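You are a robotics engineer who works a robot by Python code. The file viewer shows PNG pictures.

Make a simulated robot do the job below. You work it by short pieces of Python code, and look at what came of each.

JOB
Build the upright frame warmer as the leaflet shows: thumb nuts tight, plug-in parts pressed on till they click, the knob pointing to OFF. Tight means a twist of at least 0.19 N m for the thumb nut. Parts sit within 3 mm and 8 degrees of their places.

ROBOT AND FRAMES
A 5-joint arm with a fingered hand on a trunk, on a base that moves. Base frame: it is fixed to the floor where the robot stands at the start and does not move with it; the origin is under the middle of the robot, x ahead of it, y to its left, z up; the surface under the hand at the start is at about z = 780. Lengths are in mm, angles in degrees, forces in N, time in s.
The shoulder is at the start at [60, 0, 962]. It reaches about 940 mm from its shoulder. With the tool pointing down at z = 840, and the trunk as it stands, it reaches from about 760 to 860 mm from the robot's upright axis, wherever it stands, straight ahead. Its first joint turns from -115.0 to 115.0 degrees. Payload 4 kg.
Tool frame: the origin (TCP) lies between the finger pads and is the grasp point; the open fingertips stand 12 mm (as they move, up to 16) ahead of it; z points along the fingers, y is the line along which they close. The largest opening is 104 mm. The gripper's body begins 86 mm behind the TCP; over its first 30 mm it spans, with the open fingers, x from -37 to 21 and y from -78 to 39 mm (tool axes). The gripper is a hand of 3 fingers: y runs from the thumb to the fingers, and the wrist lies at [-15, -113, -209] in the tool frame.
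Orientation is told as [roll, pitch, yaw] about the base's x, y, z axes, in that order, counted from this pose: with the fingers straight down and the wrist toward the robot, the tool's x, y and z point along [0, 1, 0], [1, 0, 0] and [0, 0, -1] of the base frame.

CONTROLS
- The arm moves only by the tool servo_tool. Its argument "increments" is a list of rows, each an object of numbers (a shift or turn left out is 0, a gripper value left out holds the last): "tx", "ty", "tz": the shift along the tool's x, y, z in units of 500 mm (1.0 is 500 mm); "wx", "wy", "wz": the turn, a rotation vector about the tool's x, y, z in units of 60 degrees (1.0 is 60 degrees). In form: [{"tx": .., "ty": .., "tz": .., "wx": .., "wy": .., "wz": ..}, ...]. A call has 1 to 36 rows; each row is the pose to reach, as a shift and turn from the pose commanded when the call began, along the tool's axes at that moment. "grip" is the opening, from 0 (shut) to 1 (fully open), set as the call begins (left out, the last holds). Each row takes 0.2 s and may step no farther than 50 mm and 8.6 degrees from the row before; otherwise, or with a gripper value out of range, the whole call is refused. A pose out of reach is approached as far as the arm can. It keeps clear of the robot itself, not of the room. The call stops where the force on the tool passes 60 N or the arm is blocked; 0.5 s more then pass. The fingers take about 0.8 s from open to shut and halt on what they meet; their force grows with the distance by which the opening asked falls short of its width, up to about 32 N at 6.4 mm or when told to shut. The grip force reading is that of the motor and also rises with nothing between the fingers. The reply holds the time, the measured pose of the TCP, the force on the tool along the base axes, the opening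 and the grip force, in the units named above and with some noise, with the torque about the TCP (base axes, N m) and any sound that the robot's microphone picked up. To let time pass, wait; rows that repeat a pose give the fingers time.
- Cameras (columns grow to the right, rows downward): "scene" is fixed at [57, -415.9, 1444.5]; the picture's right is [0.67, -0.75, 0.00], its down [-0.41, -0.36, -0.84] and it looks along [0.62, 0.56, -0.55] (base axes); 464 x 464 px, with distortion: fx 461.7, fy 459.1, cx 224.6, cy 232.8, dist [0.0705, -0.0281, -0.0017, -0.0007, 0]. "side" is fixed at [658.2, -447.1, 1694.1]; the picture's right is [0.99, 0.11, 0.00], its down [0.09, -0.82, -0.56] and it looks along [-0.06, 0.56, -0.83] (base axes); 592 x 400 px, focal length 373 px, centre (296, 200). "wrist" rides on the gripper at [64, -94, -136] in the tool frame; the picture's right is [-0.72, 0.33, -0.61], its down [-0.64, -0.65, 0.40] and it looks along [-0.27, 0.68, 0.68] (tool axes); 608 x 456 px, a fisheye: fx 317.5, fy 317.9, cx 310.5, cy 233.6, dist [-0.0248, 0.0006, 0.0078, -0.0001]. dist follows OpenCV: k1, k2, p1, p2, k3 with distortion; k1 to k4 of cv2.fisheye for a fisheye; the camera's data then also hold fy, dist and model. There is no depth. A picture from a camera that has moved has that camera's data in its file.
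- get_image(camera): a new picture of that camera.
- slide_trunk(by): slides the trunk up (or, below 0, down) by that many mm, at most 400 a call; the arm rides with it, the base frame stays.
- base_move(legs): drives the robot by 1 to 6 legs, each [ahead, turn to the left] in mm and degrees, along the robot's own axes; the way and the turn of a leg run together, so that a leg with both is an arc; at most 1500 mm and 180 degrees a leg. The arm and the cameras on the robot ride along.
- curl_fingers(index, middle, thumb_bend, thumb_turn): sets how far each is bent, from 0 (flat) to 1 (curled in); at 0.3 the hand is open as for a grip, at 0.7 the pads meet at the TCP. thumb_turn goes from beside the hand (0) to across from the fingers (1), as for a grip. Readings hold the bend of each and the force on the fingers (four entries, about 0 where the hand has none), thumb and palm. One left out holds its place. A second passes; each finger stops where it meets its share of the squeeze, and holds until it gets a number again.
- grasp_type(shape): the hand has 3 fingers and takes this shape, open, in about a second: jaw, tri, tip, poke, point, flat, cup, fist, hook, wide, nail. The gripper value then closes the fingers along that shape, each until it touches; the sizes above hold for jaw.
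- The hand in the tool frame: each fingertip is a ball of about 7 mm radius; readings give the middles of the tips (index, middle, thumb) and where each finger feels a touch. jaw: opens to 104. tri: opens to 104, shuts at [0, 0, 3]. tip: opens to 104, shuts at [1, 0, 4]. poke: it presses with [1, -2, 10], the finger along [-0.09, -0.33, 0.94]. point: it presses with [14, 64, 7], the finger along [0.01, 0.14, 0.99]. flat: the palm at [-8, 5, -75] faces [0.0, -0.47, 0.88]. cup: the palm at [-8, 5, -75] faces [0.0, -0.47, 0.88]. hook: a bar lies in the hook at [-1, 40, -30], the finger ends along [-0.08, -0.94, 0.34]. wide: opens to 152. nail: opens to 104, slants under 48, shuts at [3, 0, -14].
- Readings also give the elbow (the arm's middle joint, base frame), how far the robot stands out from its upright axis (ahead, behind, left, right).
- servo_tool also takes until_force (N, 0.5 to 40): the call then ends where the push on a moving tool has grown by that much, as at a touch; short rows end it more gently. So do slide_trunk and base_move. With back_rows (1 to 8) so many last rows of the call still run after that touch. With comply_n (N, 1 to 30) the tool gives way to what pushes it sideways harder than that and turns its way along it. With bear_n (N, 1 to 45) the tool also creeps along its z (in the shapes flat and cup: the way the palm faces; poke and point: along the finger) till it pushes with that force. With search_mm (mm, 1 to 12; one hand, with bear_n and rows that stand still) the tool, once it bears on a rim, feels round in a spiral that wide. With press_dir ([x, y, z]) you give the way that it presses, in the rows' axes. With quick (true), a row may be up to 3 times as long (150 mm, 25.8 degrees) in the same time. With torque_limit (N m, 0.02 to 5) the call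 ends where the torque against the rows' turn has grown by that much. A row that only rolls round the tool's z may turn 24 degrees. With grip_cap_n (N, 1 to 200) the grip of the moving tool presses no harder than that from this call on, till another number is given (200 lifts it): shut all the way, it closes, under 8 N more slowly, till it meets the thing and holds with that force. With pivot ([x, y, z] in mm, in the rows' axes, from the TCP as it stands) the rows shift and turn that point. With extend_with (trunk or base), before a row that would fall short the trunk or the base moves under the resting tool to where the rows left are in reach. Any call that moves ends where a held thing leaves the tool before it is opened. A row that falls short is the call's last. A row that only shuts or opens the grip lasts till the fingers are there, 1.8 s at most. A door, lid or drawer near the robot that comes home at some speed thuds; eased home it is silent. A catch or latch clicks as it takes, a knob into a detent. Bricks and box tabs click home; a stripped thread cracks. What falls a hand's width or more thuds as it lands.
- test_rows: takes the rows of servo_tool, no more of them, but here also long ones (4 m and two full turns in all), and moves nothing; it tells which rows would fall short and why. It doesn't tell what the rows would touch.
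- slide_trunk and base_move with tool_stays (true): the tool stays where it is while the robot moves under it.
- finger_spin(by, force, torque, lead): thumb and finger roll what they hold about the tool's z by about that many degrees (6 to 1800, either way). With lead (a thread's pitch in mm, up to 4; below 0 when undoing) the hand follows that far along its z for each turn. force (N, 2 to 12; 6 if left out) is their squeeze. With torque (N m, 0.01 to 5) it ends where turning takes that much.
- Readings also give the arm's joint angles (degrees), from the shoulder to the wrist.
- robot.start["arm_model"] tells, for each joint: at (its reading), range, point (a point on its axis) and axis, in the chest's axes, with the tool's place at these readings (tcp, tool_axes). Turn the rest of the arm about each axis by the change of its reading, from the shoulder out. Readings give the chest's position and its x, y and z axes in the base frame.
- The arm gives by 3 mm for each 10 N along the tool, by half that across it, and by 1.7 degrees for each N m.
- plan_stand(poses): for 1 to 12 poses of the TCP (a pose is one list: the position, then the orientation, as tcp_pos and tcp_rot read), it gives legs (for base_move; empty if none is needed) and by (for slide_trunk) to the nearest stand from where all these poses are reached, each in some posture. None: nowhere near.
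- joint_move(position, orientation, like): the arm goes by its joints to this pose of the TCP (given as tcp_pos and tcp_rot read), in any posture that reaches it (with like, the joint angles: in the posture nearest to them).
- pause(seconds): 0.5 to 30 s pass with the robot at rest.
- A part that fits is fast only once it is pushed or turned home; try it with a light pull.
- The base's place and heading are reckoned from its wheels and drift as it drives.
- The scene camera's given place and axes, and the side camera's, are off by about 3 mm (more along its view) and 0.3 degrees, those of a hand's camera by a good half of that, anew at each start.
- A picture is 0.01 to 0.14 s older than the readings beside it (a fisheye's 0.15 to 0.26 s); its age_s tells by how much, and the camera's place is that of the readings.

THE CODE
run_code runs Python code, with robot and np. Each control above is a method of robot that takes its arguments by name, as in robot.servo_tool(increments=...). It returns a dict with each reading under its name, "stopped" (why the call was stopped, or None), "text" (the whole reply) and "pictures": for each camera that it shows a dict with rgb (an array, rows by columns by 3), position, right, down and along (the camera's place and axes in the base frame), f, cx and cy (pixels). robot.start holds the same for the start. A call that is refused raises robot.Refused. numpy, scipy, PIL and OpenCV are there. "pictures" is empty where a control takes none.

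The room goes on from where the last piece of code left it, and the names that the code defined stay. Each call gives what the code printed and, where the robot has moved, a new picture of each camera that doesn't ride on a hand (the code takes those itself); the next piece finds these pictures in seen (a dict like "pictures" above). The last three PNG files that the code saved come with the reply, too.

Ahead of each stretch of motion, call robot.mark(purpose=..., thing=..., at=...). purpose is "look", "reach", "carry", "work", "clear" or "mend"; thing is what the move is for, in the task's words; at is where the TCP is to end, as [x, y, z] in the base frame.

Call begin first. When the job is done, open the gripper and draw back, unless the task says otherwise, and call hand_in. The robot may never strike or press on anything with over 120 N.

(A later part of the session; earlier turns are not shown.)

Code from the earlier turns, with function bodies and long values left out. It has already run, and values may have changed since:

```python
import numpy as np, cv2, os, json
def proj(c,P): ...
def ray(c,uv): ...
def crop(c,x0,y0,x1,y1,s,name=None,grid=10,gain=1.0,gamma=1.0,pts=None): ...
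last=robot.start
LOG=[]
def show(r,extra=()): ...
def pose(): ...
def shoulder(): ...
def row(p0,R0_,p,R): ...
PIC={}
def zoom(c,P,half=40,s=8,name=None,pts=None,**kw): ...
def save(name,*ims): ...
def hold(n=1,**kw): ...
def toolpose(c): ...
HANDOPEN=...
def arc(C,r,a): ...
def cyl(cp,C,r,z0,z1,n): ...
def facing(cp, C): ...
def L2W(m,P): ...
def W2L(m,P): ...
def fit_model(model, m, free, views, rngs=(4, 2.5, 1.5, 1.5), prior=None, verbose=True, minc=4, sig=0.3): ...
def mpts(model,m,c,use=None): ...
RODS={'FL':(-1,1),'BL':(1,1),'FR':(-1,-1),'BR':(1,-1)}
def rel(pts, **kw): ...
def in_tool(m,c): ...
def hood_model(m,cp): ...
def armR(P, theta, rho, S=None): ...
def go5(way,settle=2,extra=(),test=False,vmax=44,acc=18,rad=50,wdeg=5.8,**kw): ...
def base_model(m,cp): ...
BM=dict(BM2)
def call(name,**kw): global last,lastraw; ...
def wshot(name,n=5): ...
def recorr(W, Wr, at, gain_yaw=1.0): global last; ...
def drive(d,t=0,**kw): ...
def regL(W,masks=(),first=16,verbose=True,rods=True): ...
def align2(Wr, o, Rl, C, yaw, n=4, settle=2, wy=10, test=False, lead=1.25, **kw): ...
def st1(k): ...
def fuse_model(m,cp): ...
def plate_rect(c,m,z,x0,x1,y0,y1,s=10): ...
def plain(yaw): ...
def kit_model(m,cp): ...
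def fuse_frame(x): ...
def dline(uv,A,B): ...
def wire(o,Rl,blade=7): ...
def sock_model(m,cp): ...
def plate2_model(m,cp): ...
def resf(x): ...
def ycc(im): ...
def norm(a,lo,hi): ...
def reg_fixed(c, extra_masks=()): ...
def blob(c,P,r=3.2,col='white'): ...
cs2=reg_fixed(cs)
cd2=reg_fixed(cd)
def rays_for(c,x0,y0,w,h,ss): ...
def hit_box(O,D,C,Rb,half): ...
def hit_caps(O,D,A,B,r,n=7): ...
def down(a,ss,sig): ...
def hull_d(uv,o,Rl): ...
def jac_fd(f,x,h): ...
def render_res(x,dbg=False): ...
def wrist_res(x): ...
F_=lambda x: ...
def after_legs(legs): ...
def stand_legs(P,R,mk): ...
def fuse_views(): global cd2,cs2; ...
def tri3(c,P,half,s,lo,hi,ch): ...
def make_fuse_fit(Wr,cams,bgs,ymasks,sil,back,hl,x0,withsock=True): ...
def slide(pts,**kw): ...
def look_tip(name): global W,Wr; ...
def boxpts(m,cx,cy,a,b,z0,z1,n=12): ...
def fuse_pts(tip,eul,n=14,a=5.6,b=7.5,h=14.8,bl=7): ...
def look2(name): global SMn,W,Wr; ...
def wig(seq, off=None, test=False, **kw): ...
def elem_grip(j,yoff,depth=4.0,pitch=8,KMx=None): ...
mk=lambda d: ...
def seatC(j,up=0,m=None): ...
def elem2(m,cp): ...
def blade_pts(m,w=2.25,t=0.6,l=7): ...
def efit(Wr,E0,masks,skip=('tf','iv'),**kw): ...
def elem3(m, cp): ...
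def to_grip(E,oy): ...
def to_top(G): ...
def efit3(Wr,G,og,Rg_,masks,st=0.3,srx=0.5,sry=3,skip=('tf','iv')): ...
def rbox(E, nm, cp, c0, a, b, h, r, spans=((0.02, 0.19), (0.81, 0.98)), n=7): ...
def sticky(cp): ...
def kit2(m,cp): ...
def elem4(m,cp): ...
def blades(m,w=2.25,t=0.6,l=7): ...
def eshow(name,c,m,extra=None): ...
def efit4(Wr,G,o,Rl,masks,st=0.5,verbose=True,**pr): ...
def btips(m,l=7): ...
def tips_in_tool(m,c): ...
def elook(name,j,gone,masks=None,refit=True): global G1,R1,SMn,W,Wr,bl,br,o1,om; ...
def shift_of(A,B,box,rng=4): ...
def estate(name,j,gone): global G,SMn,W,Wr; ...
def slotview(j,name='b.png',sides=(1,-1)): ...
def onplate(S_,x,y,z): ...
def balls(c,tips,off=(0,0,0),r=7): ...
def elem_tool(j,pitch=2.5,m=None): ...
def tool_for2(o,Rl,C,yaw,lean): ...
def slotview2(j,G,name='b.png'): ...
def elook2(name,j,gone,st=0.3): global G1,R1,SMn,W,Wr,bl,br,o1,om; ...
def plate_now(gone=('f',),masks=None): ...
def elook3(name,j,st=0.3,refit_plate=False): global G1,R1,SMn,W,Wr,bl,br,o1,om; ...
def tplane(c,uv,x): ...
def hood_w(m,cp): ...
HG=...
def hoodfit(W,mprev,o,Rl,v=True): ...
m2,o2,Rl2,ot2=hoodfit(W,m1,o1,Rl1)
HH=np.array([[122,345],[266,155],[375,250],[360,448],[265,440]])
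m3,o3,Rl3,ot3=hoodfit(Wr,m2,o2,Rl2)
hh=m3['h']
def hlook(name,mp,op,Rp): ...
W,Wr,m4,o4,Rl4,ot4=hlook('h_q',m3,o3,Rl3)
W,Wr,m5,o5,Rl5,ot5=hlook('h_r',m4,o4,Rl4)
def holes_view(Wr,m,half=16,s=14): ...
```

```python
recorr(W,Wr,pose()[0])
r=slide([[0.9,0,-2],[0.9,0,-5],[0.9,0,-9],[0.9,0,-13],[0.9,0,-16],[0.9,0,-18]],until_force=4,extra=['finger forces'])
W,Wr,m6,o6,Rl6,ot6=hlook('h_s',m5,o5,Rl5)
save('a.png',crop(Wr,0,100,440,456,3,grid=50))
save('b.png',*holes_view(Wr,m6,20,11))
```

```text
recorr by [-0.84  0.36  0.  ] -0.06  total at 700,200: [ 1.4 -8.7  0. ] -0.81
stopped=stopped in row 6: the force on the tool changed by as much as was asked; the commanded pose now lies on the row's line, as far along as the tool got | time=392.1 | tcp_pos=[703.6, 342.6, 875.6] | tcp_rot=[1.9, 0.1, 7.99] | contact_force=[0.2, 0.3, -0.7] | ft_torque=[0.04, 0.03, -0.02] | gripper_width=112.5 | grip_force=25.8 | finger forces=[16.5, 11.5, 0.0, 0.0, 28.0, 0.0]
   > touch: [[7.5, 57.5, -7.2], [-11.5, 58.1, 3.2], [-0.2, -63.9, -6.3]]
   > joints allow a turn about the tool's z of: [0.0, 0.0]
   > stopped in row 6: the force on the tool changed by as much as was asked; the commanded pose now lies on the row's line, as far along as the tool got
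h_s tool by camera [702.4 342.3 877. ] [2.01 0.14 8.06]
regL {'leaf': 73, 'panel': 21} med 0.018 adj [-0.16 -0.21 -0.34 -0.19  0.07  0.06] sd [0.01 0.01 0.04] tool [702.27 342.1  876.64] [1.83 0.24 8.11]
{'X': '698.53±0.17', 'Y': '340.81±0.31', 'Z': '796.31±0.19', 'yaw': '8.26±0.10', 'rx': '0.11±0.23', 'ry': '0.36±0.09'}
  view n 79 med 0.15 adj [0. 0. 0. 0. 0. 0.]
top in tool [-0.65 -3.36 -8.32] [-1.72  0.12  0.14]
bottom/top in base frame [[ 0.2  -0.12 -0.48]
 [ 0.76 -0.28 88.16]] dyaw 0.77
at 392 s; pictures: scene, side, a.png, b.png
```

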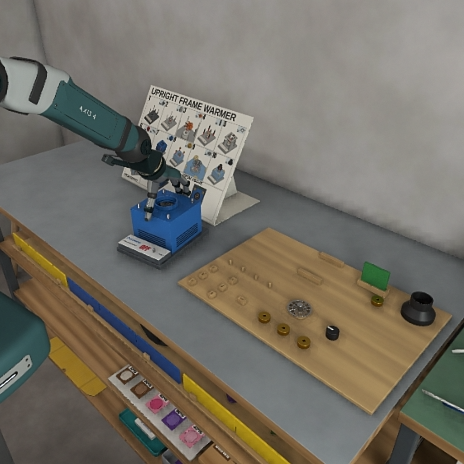

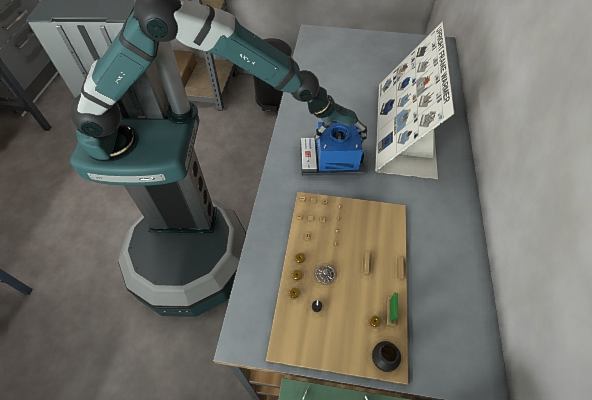

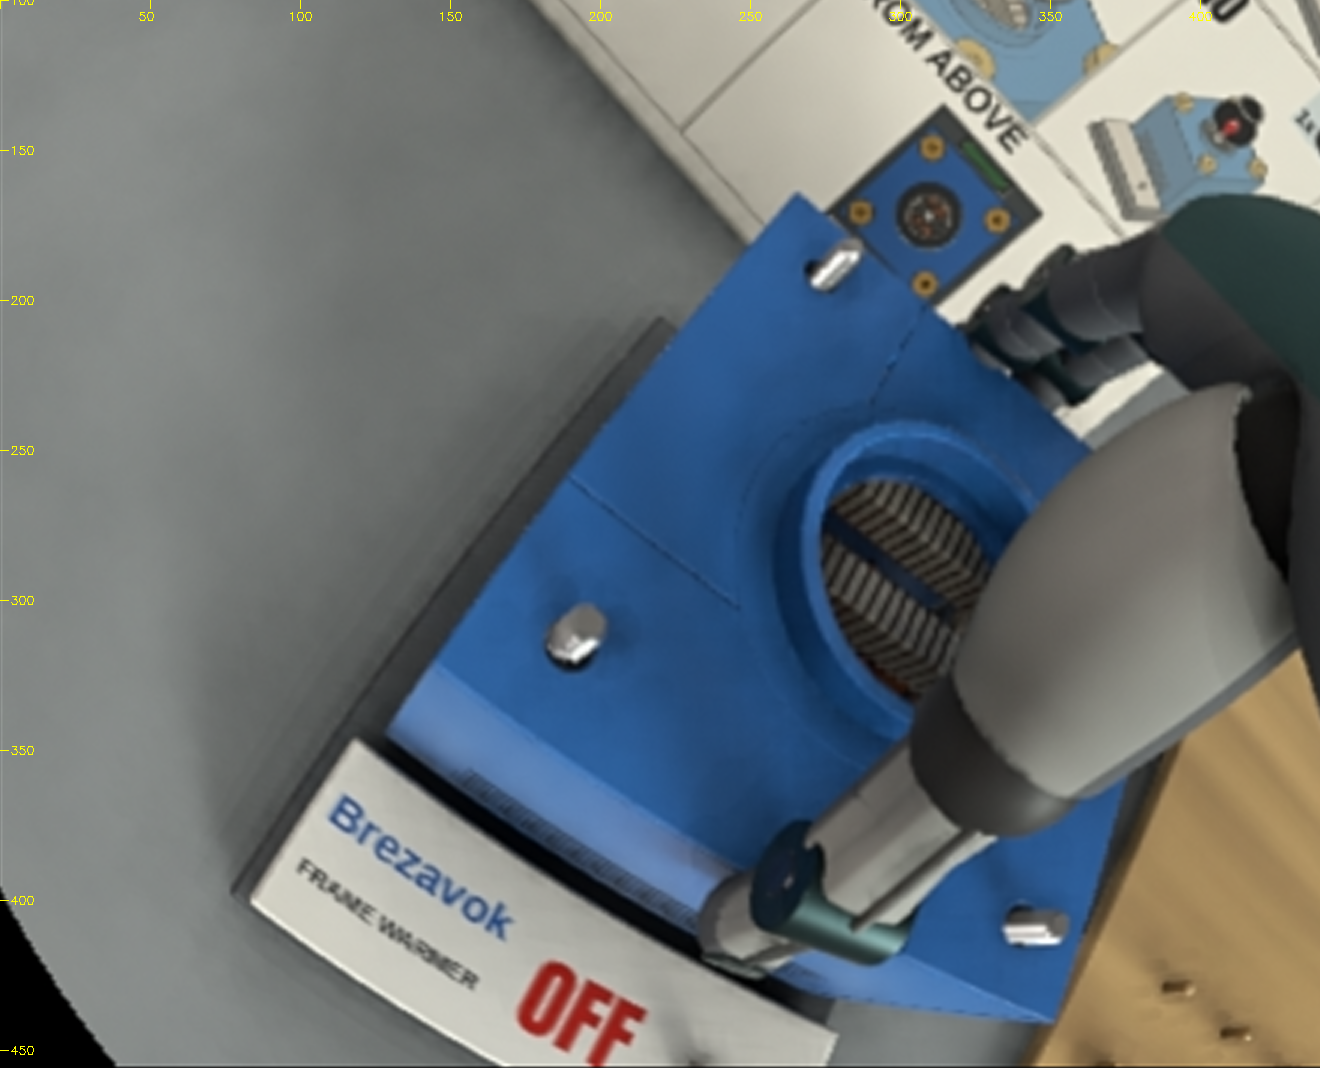

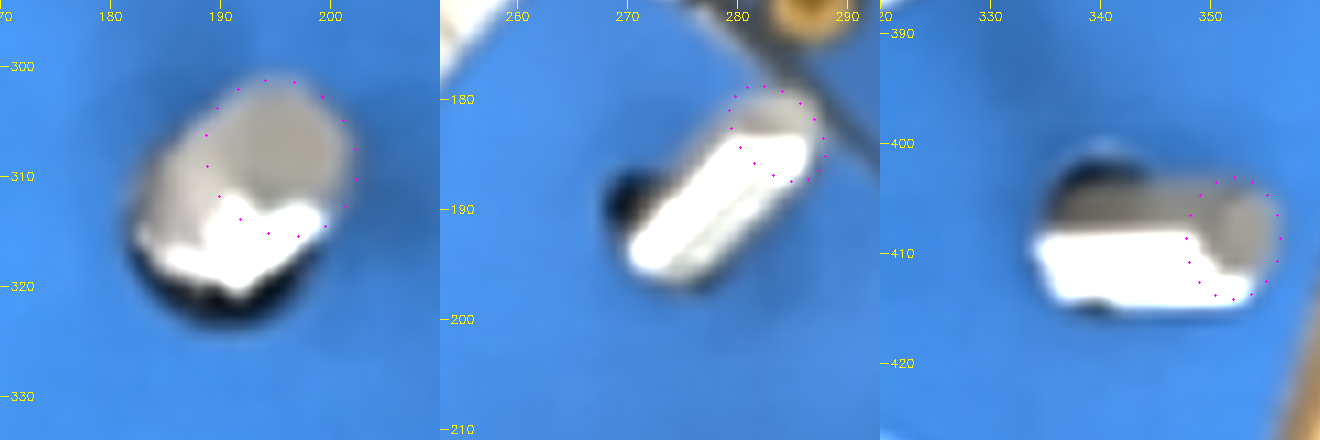

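```python
am=robot.start['arm_model']; print(am)
print(last['joint angles'],last['robot x, y, heading'])
ims=[]
for k in ('p_l','p_h','e3h','h_h','m_hover','f_hover'):
    c=PIC[k]; 
    for n in ('nut4','nut1'):
        P=st1(n); uv=proj(c,P)
        if 15<uv[0]<590 and 15<uv[1]<445: print(k,n,uv.round(0),np.linalg.norm(P-c['position']).round(0)); ims.append(zoom(c,P,25,6))
save('a.png',*ims[:6])
print({n:st1(n).round(1) for n in ('nut1','nut2','nut3','nut4','grille_knob','knob','nozzle','pcbL','pcbR')})
```

```text
{'at': [-34.97, 20.75, 0.0, 81.31, 0.0, 40.94, 0.48], 'range': [[-112.0, 112.0], [-18.0, 155.0], [0.0, 0.0], [2.0, 147.0], [0.0, 0.0], [-115.0, 115.0], [-172.0, 172.0]], 'point': [[60.0, -0.1, -99.9], [60.0, -0.2, 0.1], [89.5, 20.5, 95.3], [187.1, 88.7, 304.2], [284.5, 156.8, 317.1], [477.7, 292.0, 266.7], [512.3, 316.1, 210.8]], 'axis': [[0.0, 0.0002, -1.0], [-0.5731, 0.8195, 0.0001], [0.0, 0.0, 0.0], [-0.5731, 0.8195, 0.0001], [0.0, 0.0, 0.0], [-0.5731, 0.8195, 0.0001], [0.4932, 0.3451, -0.7985]], 'slides': [False, False, False, False, False, False, False], 'tcp': [562.0, 369.7, 57.6], 'tool_axes': [[-0.5676, 0.8233, 0.0052], [0.8233, 0.5676, 0.0002], [-0.0028, 0.0043, -1.0]]}
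[-95.6, 37.1, 0.0, 92.2, 0.0, 13.8, 3.2] [63.4, 265.9, -84.0]
p_l nut4 [408. 420.] 286.0
p_h nut4 [323. 418.] 360.0
e3h nut4 [440. 382.] 553.0
h_h nut4 [399. 440.] 463.0
m_hover nut4 [131. 157.] 279.0
f_hover nut4 [202. 226.] 220.0
{'nut1': array([618.1, -28.6, 801. ]), 'nut2': array([615.2, -76.9, 801. ]), 'nut3': array([ 612.6, -124.7,  800.8]), 'nut4': array([ 813.2, -174.2,  799.4]), 'grille_knob': array([686.7, -65.8, 808. ]), 'knob': array([ 672.3, -151.2,  802.2]), 'nozzle': array([ 835.6, -251.1,  832.9]), 'pcbL': array([ 853.2, -117.7,  848.3]), 'pcbR': array([ 850.4, -175.9,  849. ])}
at 392 s; pictures: a.png
```

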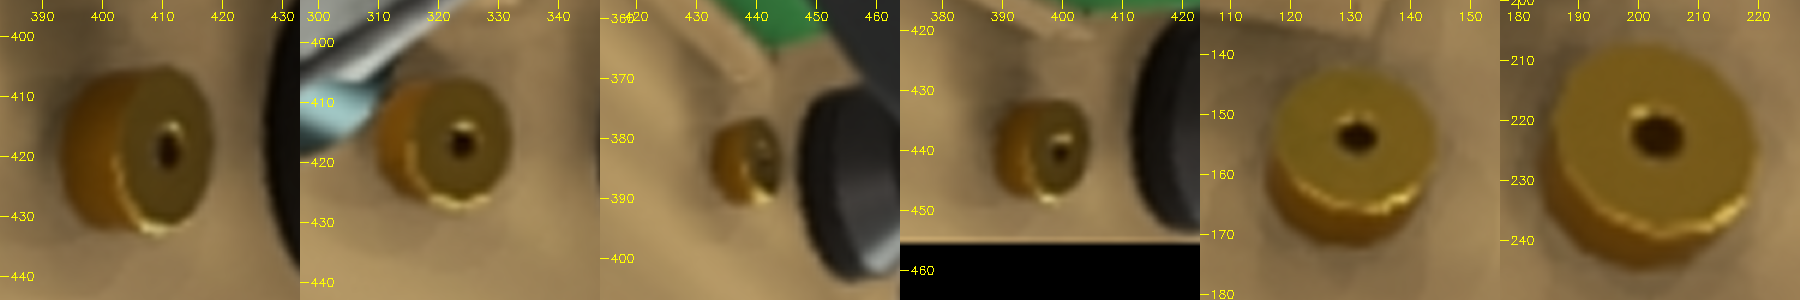

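```python
def nut_model(m,cp):
    E={}; f=facing(cp,(0,0)); r,h=m['r'],m['h']
    E['top_far']=arc([0,0,h],r,f+180+np.arange(-80,81,10)); E['top_near']=arc([0,0,h],r,f+np.arange(-70,71,10)); E['bot']=arc([0,0,0],r,f+np.arange(-75,76,10))
    for j,e in enumerate(cyl(cp,(0,0),r,1.5,h-1.5,4)): E['side%d'%j]=e
    E['hole']=arc([0,0,h],m['hr'],np.arange(0,360,30))
    return E
n4=dict(X=813.2,Y=-174.2,Z=788.5,yaw=0,r=12,h=12,hr=3)
vs=[dict(cam=cs2,skip=('hole','top_near')),dict(cam=cd2,skip=('hole','top_near'))]+[dict(cam=PIC[k],st=3,sr=0.15,skip=('top_near',)) for k in ('f_hover','m_hover','p_l','p_h')]
n4,cams=fit_model(nut_model,n4,['X','Y','Z','r','h','hr'],vs,rngs=(4,3,2,1.5))
save('a.png',*[zoom(c,L2W(n4,[0,0,6]),22 if i>1 else 12,7 if i>1 else 12,pts=mpts(nut_model,n4,c)) for i,c in enumerate(cams)])
NUT={'nut4':n4}
for k in ('nut1','nut2','nut3'):
    q=st1(k); NUT[k],_=fit_model(nut_model,dict(n4,X=q[0],Y=q[1]),['X','Y','Z'],vs[:2],rngs=(2.5,2,1.5))
S=shoulder(); p,Rc=pose()
for rad in (440,470,500,530,790,805):
    P=S+[rad*np.cos(0.1),rad*np.sin(0.1),0]; P[2]=800
    print(rad,robot.test_rows(increments=[row(p,Rc,P,armR(P,37,0))])['text'][:150].replace('\n',' / '))
```

```text
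{'X': '813.41±0.49', 'Y': '-170.59±0.37', 'Z': '792.58±0.62', 'r': '11.95±0.11', 'h': '9.99±0.30', 'hr': '2.67±0.12'}
  view n 40 med 0.14 adj [0. 0. 0. 0. 0. 0.]
  view n 41 med 0.3 adj [0. 0. 0. 0. 0. 0.]
  view n 52 med 0.15 adj [ 0.41  2.6  -1.81  0.01  0.01  0.01]
  view n 53 med 0.16 adj [-0.12  2.99 -0.53  0.01  0.    0.02]
  view n 52 med 0.1 adj [-0.09  1.26 -1.17  0.    0.   -0.  ]
  view n 50 med 0.19 adj [-0.87  1.57 -0.98  0.01  0.01 -0.01]
{'X': '618.95±0.46', 'Y': '-25.10±0.48', 'Z': '792.35±0.68'}
  view n 41 med 0.08 adj [0. 0. 0. 0. 0. 0.]
  view n 40 med 0.16 adj [0. 0. 0. 0. 0. 0.]
{'X': '616.03±0.46', 'Y': '-73.41±0.44', 'Z': '793.04±0.65'}
  view n 41 med 0.09 adj [0. 0. 0. 0. 0. 0.]
  view n 35 med 0.22 adj [0. 0. 0. 0. 0. 0.]
{'X': '613.89±0.53', 'Y': '-121.08±0.41', 'Z': '792.76±0.72'}
  view n 41 med 0.08 adj [0. 0. 0. 0. 0. 0.]
  view n 41 med 0.47 adj [0. 0. 0. 0. 0. 0.]
440 every row is in reach / fingertips at the last pose, as now bent (base frame): [[567.0, 271.0, 800.0], [568.0, 253.0, 797.0], [435.0, 252.0, 803.0]]
470 every row is in reach / fingertips at the last pose, as now bent (base frame): [[597.0, 274.0, 800.0], [597.0, 256.0, 797.0], [465.0, 255.0, 803.0]]
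500 every row is in reach / fingertips at the last pose, as now bent (base frame): [[627.0, 278.0, 800.0], [627.0, 260.0, 797.0], [495.0, 259.0, 803.0]]
530 every row is in reach / fingertips at the last pose, as now bent (base frame): [[656.0, 281.0, 800.0], [657.0, 263.0, 797.0], [525.0, 262.0, 803.0]]
790 every row is in reach / fingertips at the last pose, as now bent (base frame): [[915.0, 311.0, 801.0], [915.0, 293.0, 798.0], [783.0, 291.0, 803.0]]
805 every row is in reach / fingertips at the last pose, as now bent (base frame): [[930.0, 313.0, 801.0], [930.0, 295.0, 798.0], [798.0, 292.0, 803.0]]
at 392 s; pictures: scene, side, a.png
```

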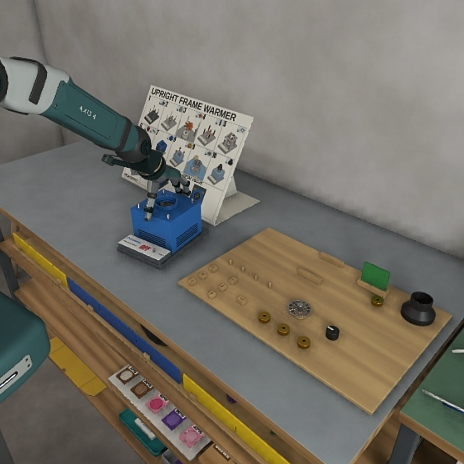

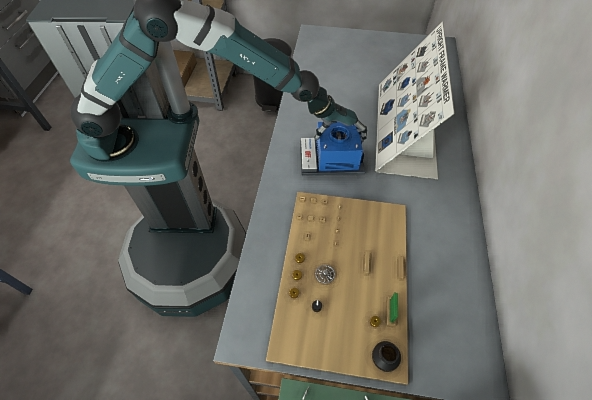

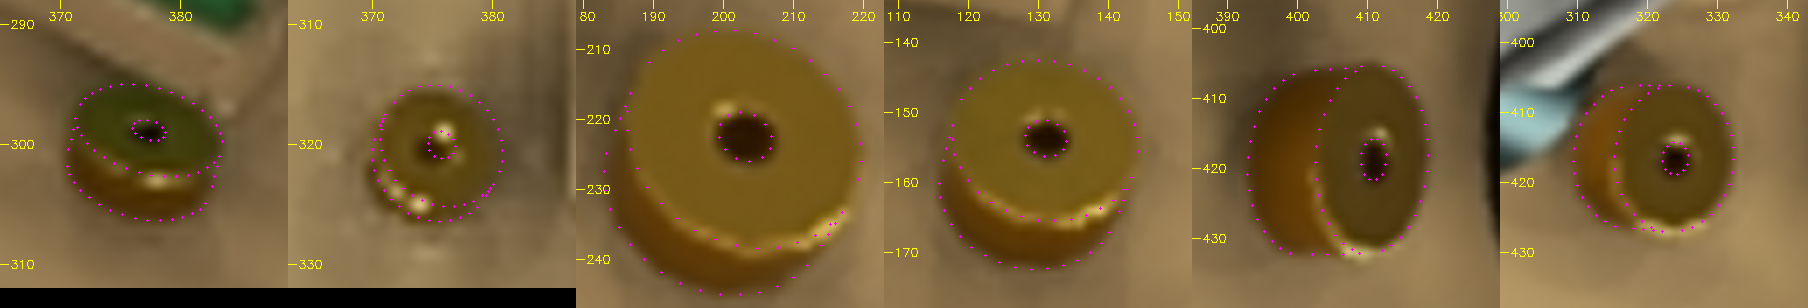

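```python
HM=dict(m6)
p=pose()[0]
robot.mark(purpose='clear',thing='hood',at=[float(p[0]),float(p[1]),930.0])
hold(1,grip=0.9)
r=go5([[p[0],p[1],930,37,2]],settle=0)
robot.mark(purpose='reach',thing='thumb nut',at=[619.0,-25.0,801.0])
drive(170,20)
r=call('grasp_type',shape='tip'); show(r,['fingertips'])
W=wshot('n_0'); Wr=regL(W,[HANDOPEN])
for q in LOG:
    r=q[2]
    if r.get('shape')=='tip' and 15<r['gripper_width']<45 and ('grip' in q[1]): print(q[1].get('grip'),r['gripper_width'],r['grip_force'],r['fingertips'],r.get('touch'))
save('a.png',crop(Wr,0,0,608,456,2.5,grid=50))
```

```text
stopped=None | time=393.4 | tcp_pos=[702.3, 343.2, 875.8] | tcp_rot=[1.9, 0.1, 8.09] | contact_force=[0.3, 0.1, -0.2] | ft_torque=[-0.01, -0.01, 0.03] | gripper_width=138.8 | grip_force=0.0 | fingertips=[[5.4, 76.0, -7.9], [-10.5, 75.8, -7.1], [-0.6, -77.1, -8.9]] | finger forces=[0.0, 0.0, 0.1, 0.0, 0.0, 0.0]
   > mean force: [0.22, -0.48, -0.05]
   > joints allow a turn about the tool's z of: [0.0, 0.0]
stopped=None | time=394.7 | tcp_pos=[703.2, 341.9, 930.1] | tcp_rot=[1.2, 0.1, 8.99] | contact_force=[0.2, 0.3, 0.0] | ft_torque=[-0.02, 0.01, 0.03] | gripper_width=138.0 | grip_force=0.1
   > joints allow a turn about the tool's z of: [0.0, 0.0]
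stopped=None | time=396.4 | tcp_pos=[679.8, 394.9, 929.6] | tcp_rot=[1.2, 0.0, 29.29] | contact_force=[0.4, -1.2, 0.1] | ft_torque=[0.01, -0.01, 0.01] | gripper_width=138.0 | grip_force=0.2 | robot x, y, heading=[106.1, 104.7, -63.8]
shoulder [ 134.2   47.9 1031.8]
stopped=None | time=397.3 | tcp_pos=[679.2, 397.0, 930.9] | tcp_rot=[1.2, 0.0, 29.29] | contact_force=[0.7, -0.4, 0.3] | ft_torque=[-0.01, -0.01, 0.0] | gripper_width=93.0 | grip_force=0.1 | fingertips=[[0.3, 58.6, 2.1], [-8.9, -3.2, -44.8], [0.5, -59.8, 2.5]]
n_0 tool by camera [680.4 396.8 930.6] [ 1.34  0.06 29.36]
regL {'leaf': 86, 'panel': 19} med 0.032 adj [ 1.31 -3.78 -0.39 -0.19  0.06 -0.27] sd [0.03 0.03 0.08] tool [681.74 393.02 930.22] [ 1.21  0.2  29.1 ]
0.27 29.1 0.0 [[0.4, 21.0, 3.9], [-9.1, -3.6, -47.5], [-0.7, -22.0, 2.8]] None
0.225 23.2 0.2 [[-0.3, 17.9, 4.3], [-9.1, -3.6, -47.5], [0.6, -18.4, 2.1]] [None, None, [-3.5, -18.3, 10.0]]
0.0 35.5 21.7 [[0.2, 23.9, 3.0], [-9.3, -3.6, -53.2], [0.6, -26.4, 3.0]] [[-0.5, 19.5, 2.9], None, [-1.8, -22.0, 3.2]]
0.0 39.4 3.3 [[-0.1, 24.8, 4.0], [-9.1, -3.1, -56.8], [0.2, -27.6, 3.0]] [[0.9, 19.8, 4.3], None, [-1.0, -21.5, 3.9]]
at 397 s; pictures: scene, side, a.png
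```

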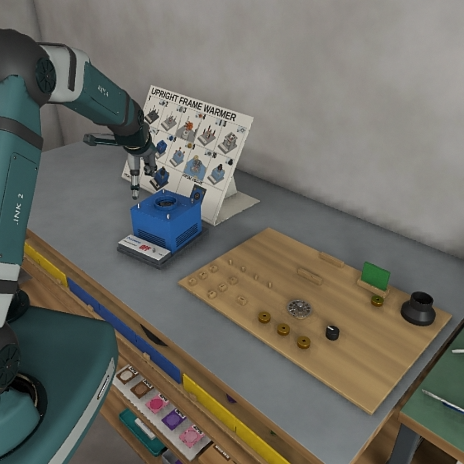

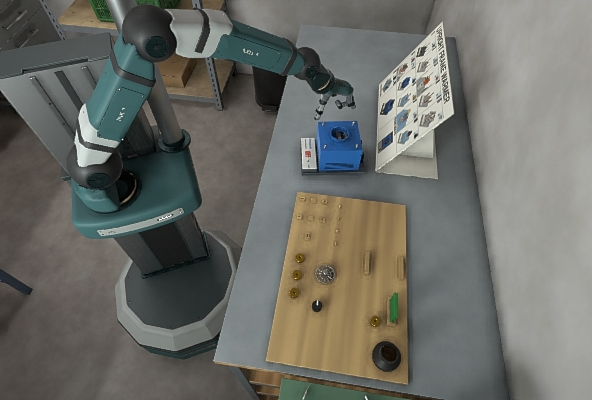

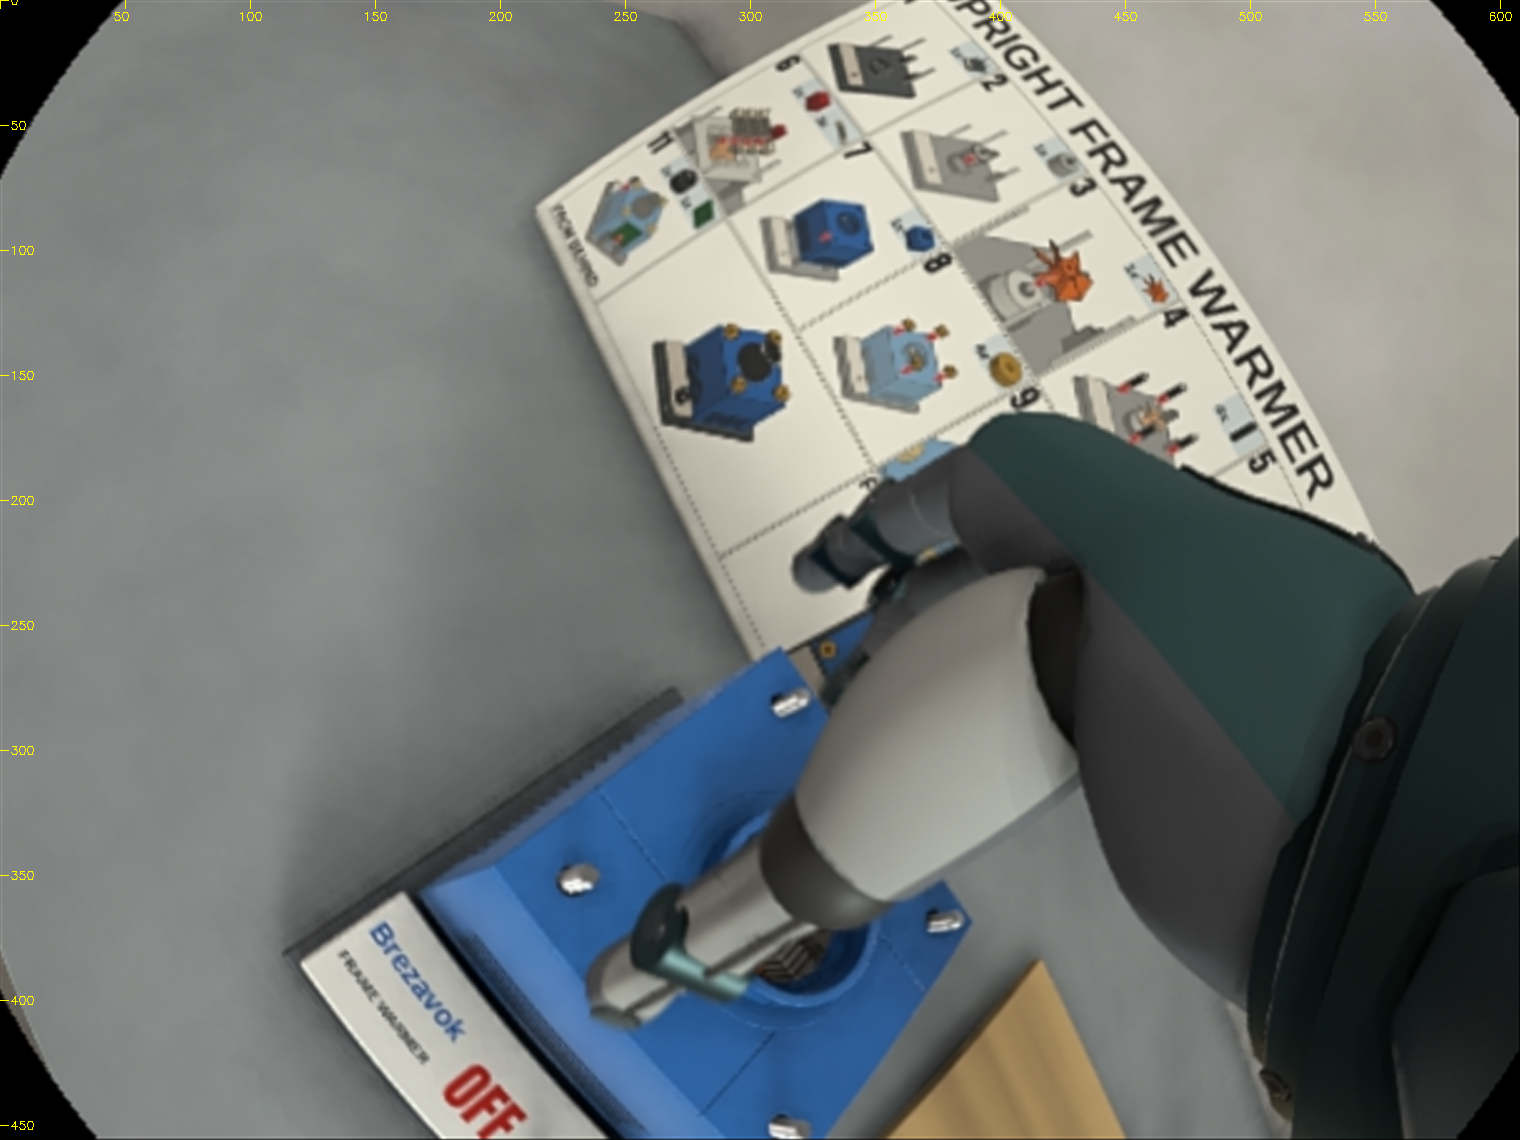

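```python
recorr(W,Wr,pose()[0])
n=NUT['nut1']
r=go5([[660,200,925,38,0],[n['X'],n['Y'],860,39,0],[n['X'],n['Y'],828,39,0]],grip=0.38,extra=['fingertips'])
W=wshot('n1h')
HN=np.array([[252,372],[256,335],[285,322],[310,305],[330,268],[325,255],[292,275],[282,262],[290,238],[320,205],[345,185],[390,165],[608,200],[608,456],[420,330],[345,372],[290,385]])
m,c=fit_model(nut_model,dict(n,Z=790),['X','Y','Z'],[dict(cam=W,masks=[HN],skip=('top_near',))],rngs=(9,5,3,2,1.5),prior={'Z':(790,1.0)})
im=crop(W,180,200,400,420,5,pts=mpts(nut_model,m,W)); cv2.polylines(im,[((HN-[180,200])*5).astype(np.int32)],True,(0,255,0),1); save('a.png',im)
```

```text
recorr by [ 1.31 -3.77  0.  ] -0.27  total at 700,200: [  1.7 -12.6   0. ] -1.07
stopped=None | time=402.4 | tcp_pos=[618.8, -24.3, 827.0] | tcp_rot=[0.1, -2.3, -10.37] | contact_force=[-0.8, 0.1, 0.8] | ft_torque=[0.01, 0.0, -0.01] | gripper_width=37.7 | grip_force=0.0 | fingertips=[[-0.8, 25.9, 4.0], [-8.5, -4.4, -47.1], [0.2, -28.3, 2.9]]
   > mean force: [0.15, 0.03, -0.11]
   > joints allow a turn about the tool's z of: [0.0, 0.0]
n1h tool by camera [618.8 -24.8 826.4] [  0.08  -2.09 -10.17]
{'X': '617.67±0.58', 'Y': '-24.87±0.44', 'Z': '790.16±0.95'}
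  view n 21 med 0.52 adj [0. 0. 0. 0. 0. 0.]
at 402 s; pictures: scene, side, a.png
```

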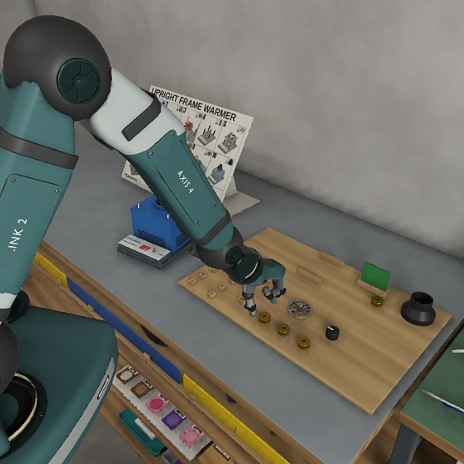

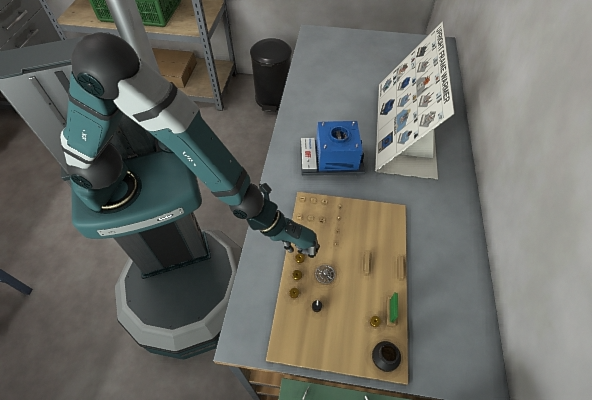

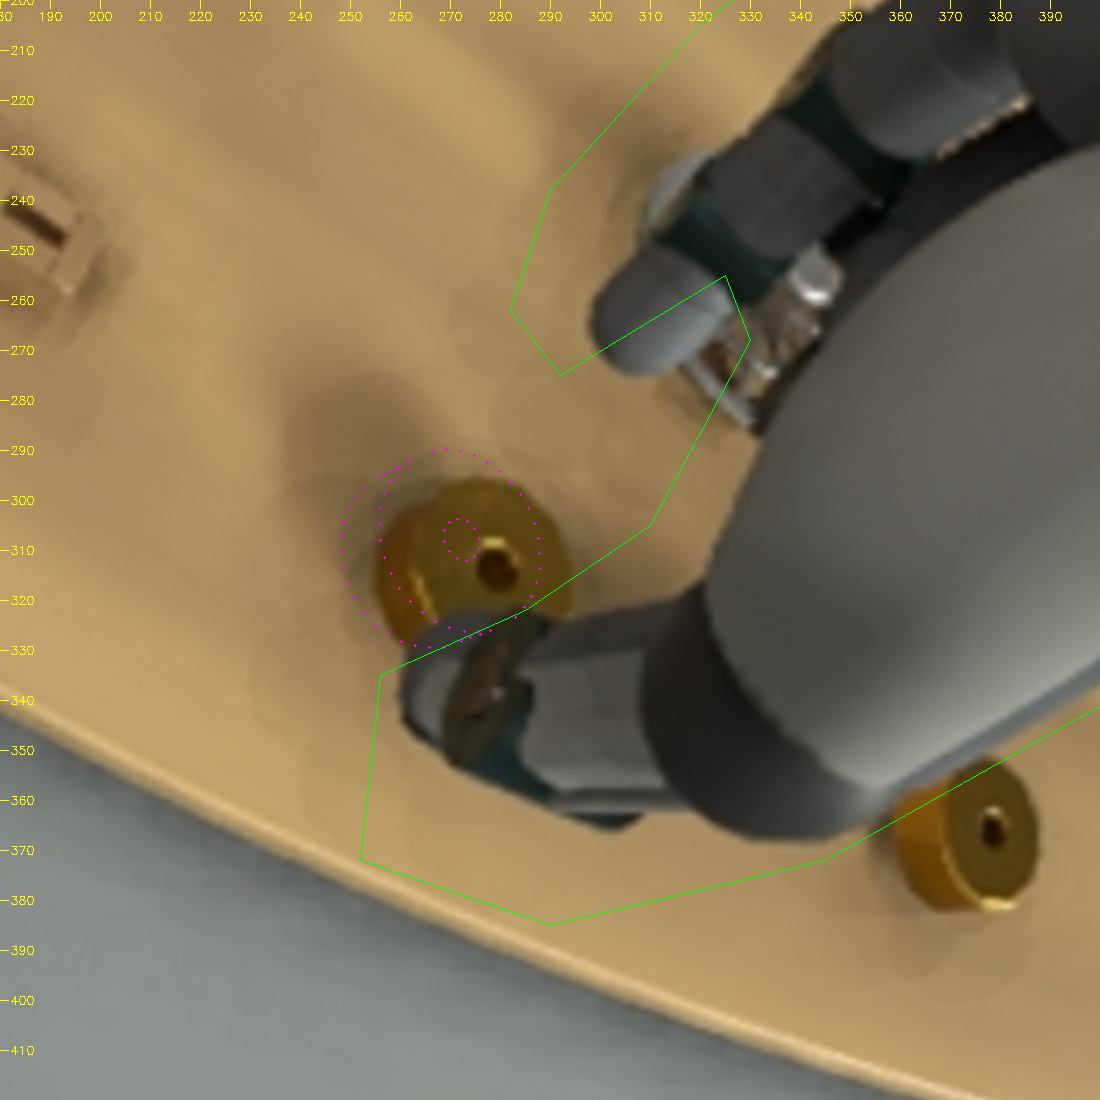

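```python
def onz(c,uv,z): d=ray(c,uv); C=np.asarray(c['position'],float); return C+d*(z-C[2])/d[2]
def find_hole(c,P,half=16):
    u,v=proj(c,P); u=int(u);v=int(v); im=np.asarray(c['rgb'],np.float32)[v-half:v+half,u-half:u+half]
    g=im.sum(2); s=cv2.GaussianBlur(g,(0,0),2)-cv2.GaussianBlur(g,(0,0),5)+3*cv2.GaussianBlur(im[...,2]-im[...,0]*0.3,(0,0),6)
    j,i=np.unravel_index(np.argmin(s),s.shape); return np.array([u-half+i,v-half+j],float)
HN=np.array([[256,372],[256,335],[266,321],[290,318],[316,312],[330,285],[310,279],[296,272],[294,255],[320,215],[345,185],[390,165],[608,200],[608,456],[420,330],[345,372],[290,385]])
def nutfit(W,P0,Z,sz=1.0,uv=None,mask=None,free=('X','Y','Z'),m0=None):
    if uv is None: uv=find_hole(W,[P0[0],P0[1],Z+10])
    q=onz(W,uv,Z+10); m=dict(n4 if m0 is None else m0,X=q[0],Y=q[1],Z=Z,r=12,h=10.2,hr=2.8)
    m,c=fit_model(nut_model,m,list(free),[dict(cam=W,masks=[HN if mask is None else mask],skip=('top_near',))],rngs=(3,2,1.5),prior={'Z':(Z,sz)}); return m
m=nutfit(W,(618,-28),789,1.0); mfree=nutfit(W,(618,-28),789,10.0)
m2_=nutfit(W,(615,-77),789,10.0,uv=(378.5,366),mask=np.array([[300,300],[420,300],[420,335],[380,352],[350,368]]))
save('a.png',crop(W,230,270,400,400,7,pts=np.r_[mpts(nut_model,m,W),mpts(nut_model,m2_,W)]))
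```

```text
{'X': '616.51±0.52', 'Y': '-30.75±0.43', 'Z': '789.57±0.86'}
  view n 38 med 0.22 adj [0. 0. 0. 0. 0. 0.]
{'X': '615.13±0.92', 'Y': '-29.60±0.79', 'Z': '791.98±1.61'}
  view n 37 med 0.22 adj [0. 0. 0. 0. 0. 0.]
{'X': '611.33±0.79', 'Y': '-127.58±1.94', 'Z': '790.30±1.68'}
  view n 41 med 0.16 adj [0. 0. 0. 0. 0. 0.]
at 402 s; pictures: a.png
```

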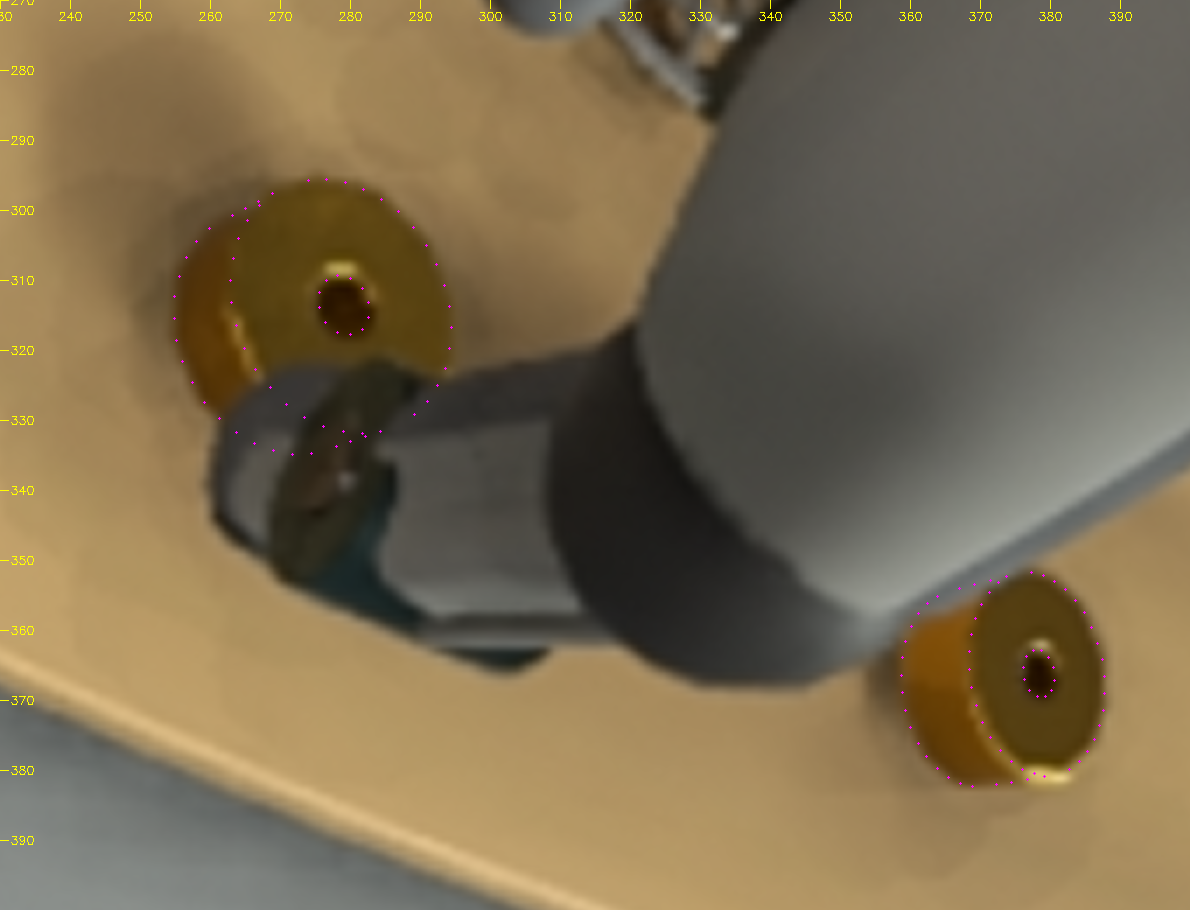

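```python
OP=np.array([1,-3,0.])
def down_to(W,C,o=OP,extra=3,f=2.0,fast=None,**kw):
    p,R=toolpose(W); d=np.asarray(C,float)-(p+R@o); print('shift',d.round(2)); dz=d[2]
    pts=[[d[0]*0.6,d[1]*0.6,dz*0.17],[d[0],d[1],dz*0.36],[d[0],d[1],dz*0.55],[d[0],d[1],dz*0.74],[d[0],d[1],dz*0.9],[d[0],d[1],dz]]+([[d[0],d[1],dz-extra]] if extra else [])
    return rel(pts,until_force=f,extra=['fingertips','finger forces'],**kw)
robot.mark(purpose='reach',thing='thumb nut',at=[616.0,-30.0,801.0])
r=down_to(W,[616,-30.3,800.5])
W=wshot('n1l'); m=nutfit(W,(616,-30),790.3,1.0); o,Rl=in_tool(m,W); print((o+Rl@[0,0,10.2]).round(2))
save('a.png',crop(W,240,220,380,380,7,pts=mpts(nut_model,m,W)))
```

```text
shift [  0.02  -7.05 -25.8 ]
stopped=stopped in row 7: the force on the tool changed by as much as was asked; the commanded pose now lies on the row's line, as far along as the tool got | time=404.5 | tcp_pos=[619.2, -29.5, 801.3] | tcp_rot=[-0.5, -1.8, -10.37] | contact_force=[-0.7, 0.6, 1.2] | ft_torque=[0.02, 0.05, -0.04] | gripper_width=38.0 | grip_force=0.1 | fingertips=[[-0.8, 25.9, 4.0], [-8.5, -4.4, -47.1], [0.2, -28.3, 2.9]] | finger forces=[0.0, 0.0, 0.0, 0.1, 1.0, 0.1]
   > touch: [-, -, [3.9, -30.9, 12.4]]
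   > joints allow a turn about the tool's z of: [0.0, 0.0]
   > stopped in row 7: the force on the tool changed by as much as was asked; the commanded pose now lies on the row's line, as far along as the tool got
n1l tool by camera [619.  -31.9 801.7] [ -0.51  -1.88 -10.36]
{'X': '616.54±0.46', 'Y': '-30.35±0.40', 'Z': '790.92±0.69'}
  view n 44 med 0.29 adj [0. 0. 0. 0. 0. 0.]
[ 1.11 -2.75  0.48]
at 404 s; pictures: scene, side, a.png
```

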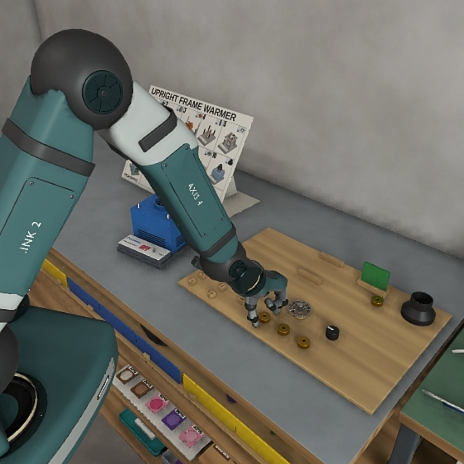

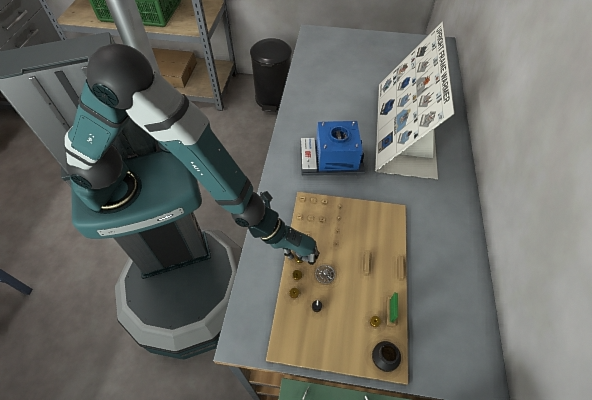

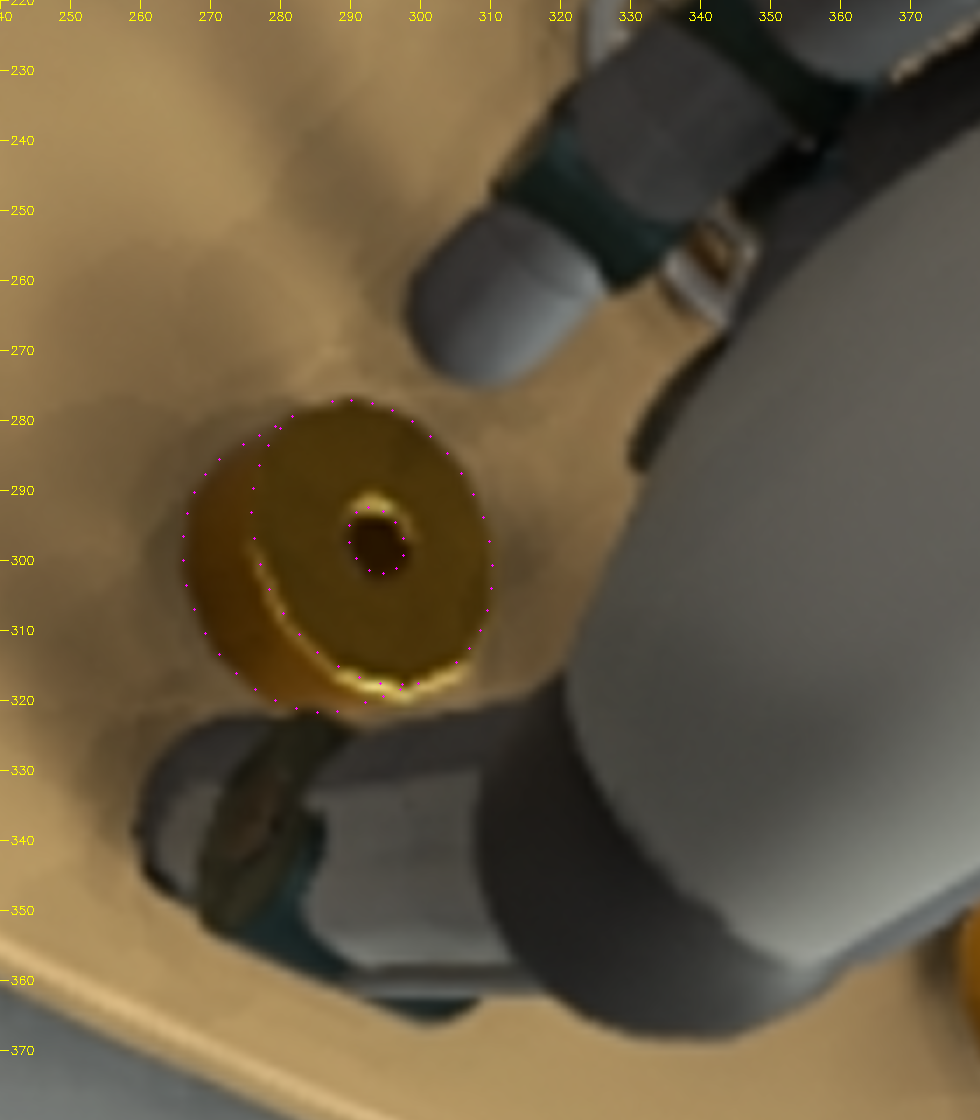

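```python
r=hold(1,grip=0.0,grip_cap_n=9)
W=wshot('n1g'); 
HN2=np.array([[264,360],[262,326],[274,309],[296,308],[316,308],[330,288],[310,289],[294,282],[290,262],[320,215],[345,185],[390,165],[608,200],[608,456],[420,330],[345,372],[290,385]])
save('a.png',crop(W,240,220,380,380,7))
```

```text
stopped=None | time=406.0 | tcp_pos=[619.7, -31.1, 800.9] | tcp_rot=[-0.5, -1.8, -10.37] | contact_force=[-0.1, 0.0, -0.8] | ft_torque=[0.0, 0.02, 0.02] | gripper_width=18.1 | grip_force=4.4 | fingertips=[[0.0, 14.1, 4.3], [-7.3, -4.5, -51.3], [-0.5, -20.1, 3.7]] | finger forces=[7.3, 0.1, 0.0, 0.0, 7.3, 0.0]
   > mean force: [-0.2, -0.14, 0.76]
   > touch: [[1.2, 9.9, 3.7], -, [1.8, -15.0, 3.3]]
   > joints allow a turn about the tool's z of: [0.0, 0.0]
n1g tool by camera [618.4 -32.4 801.9] [ -0.58  -1.79 -10.36]
at 406 s; pictures: scene, side, a.png
```

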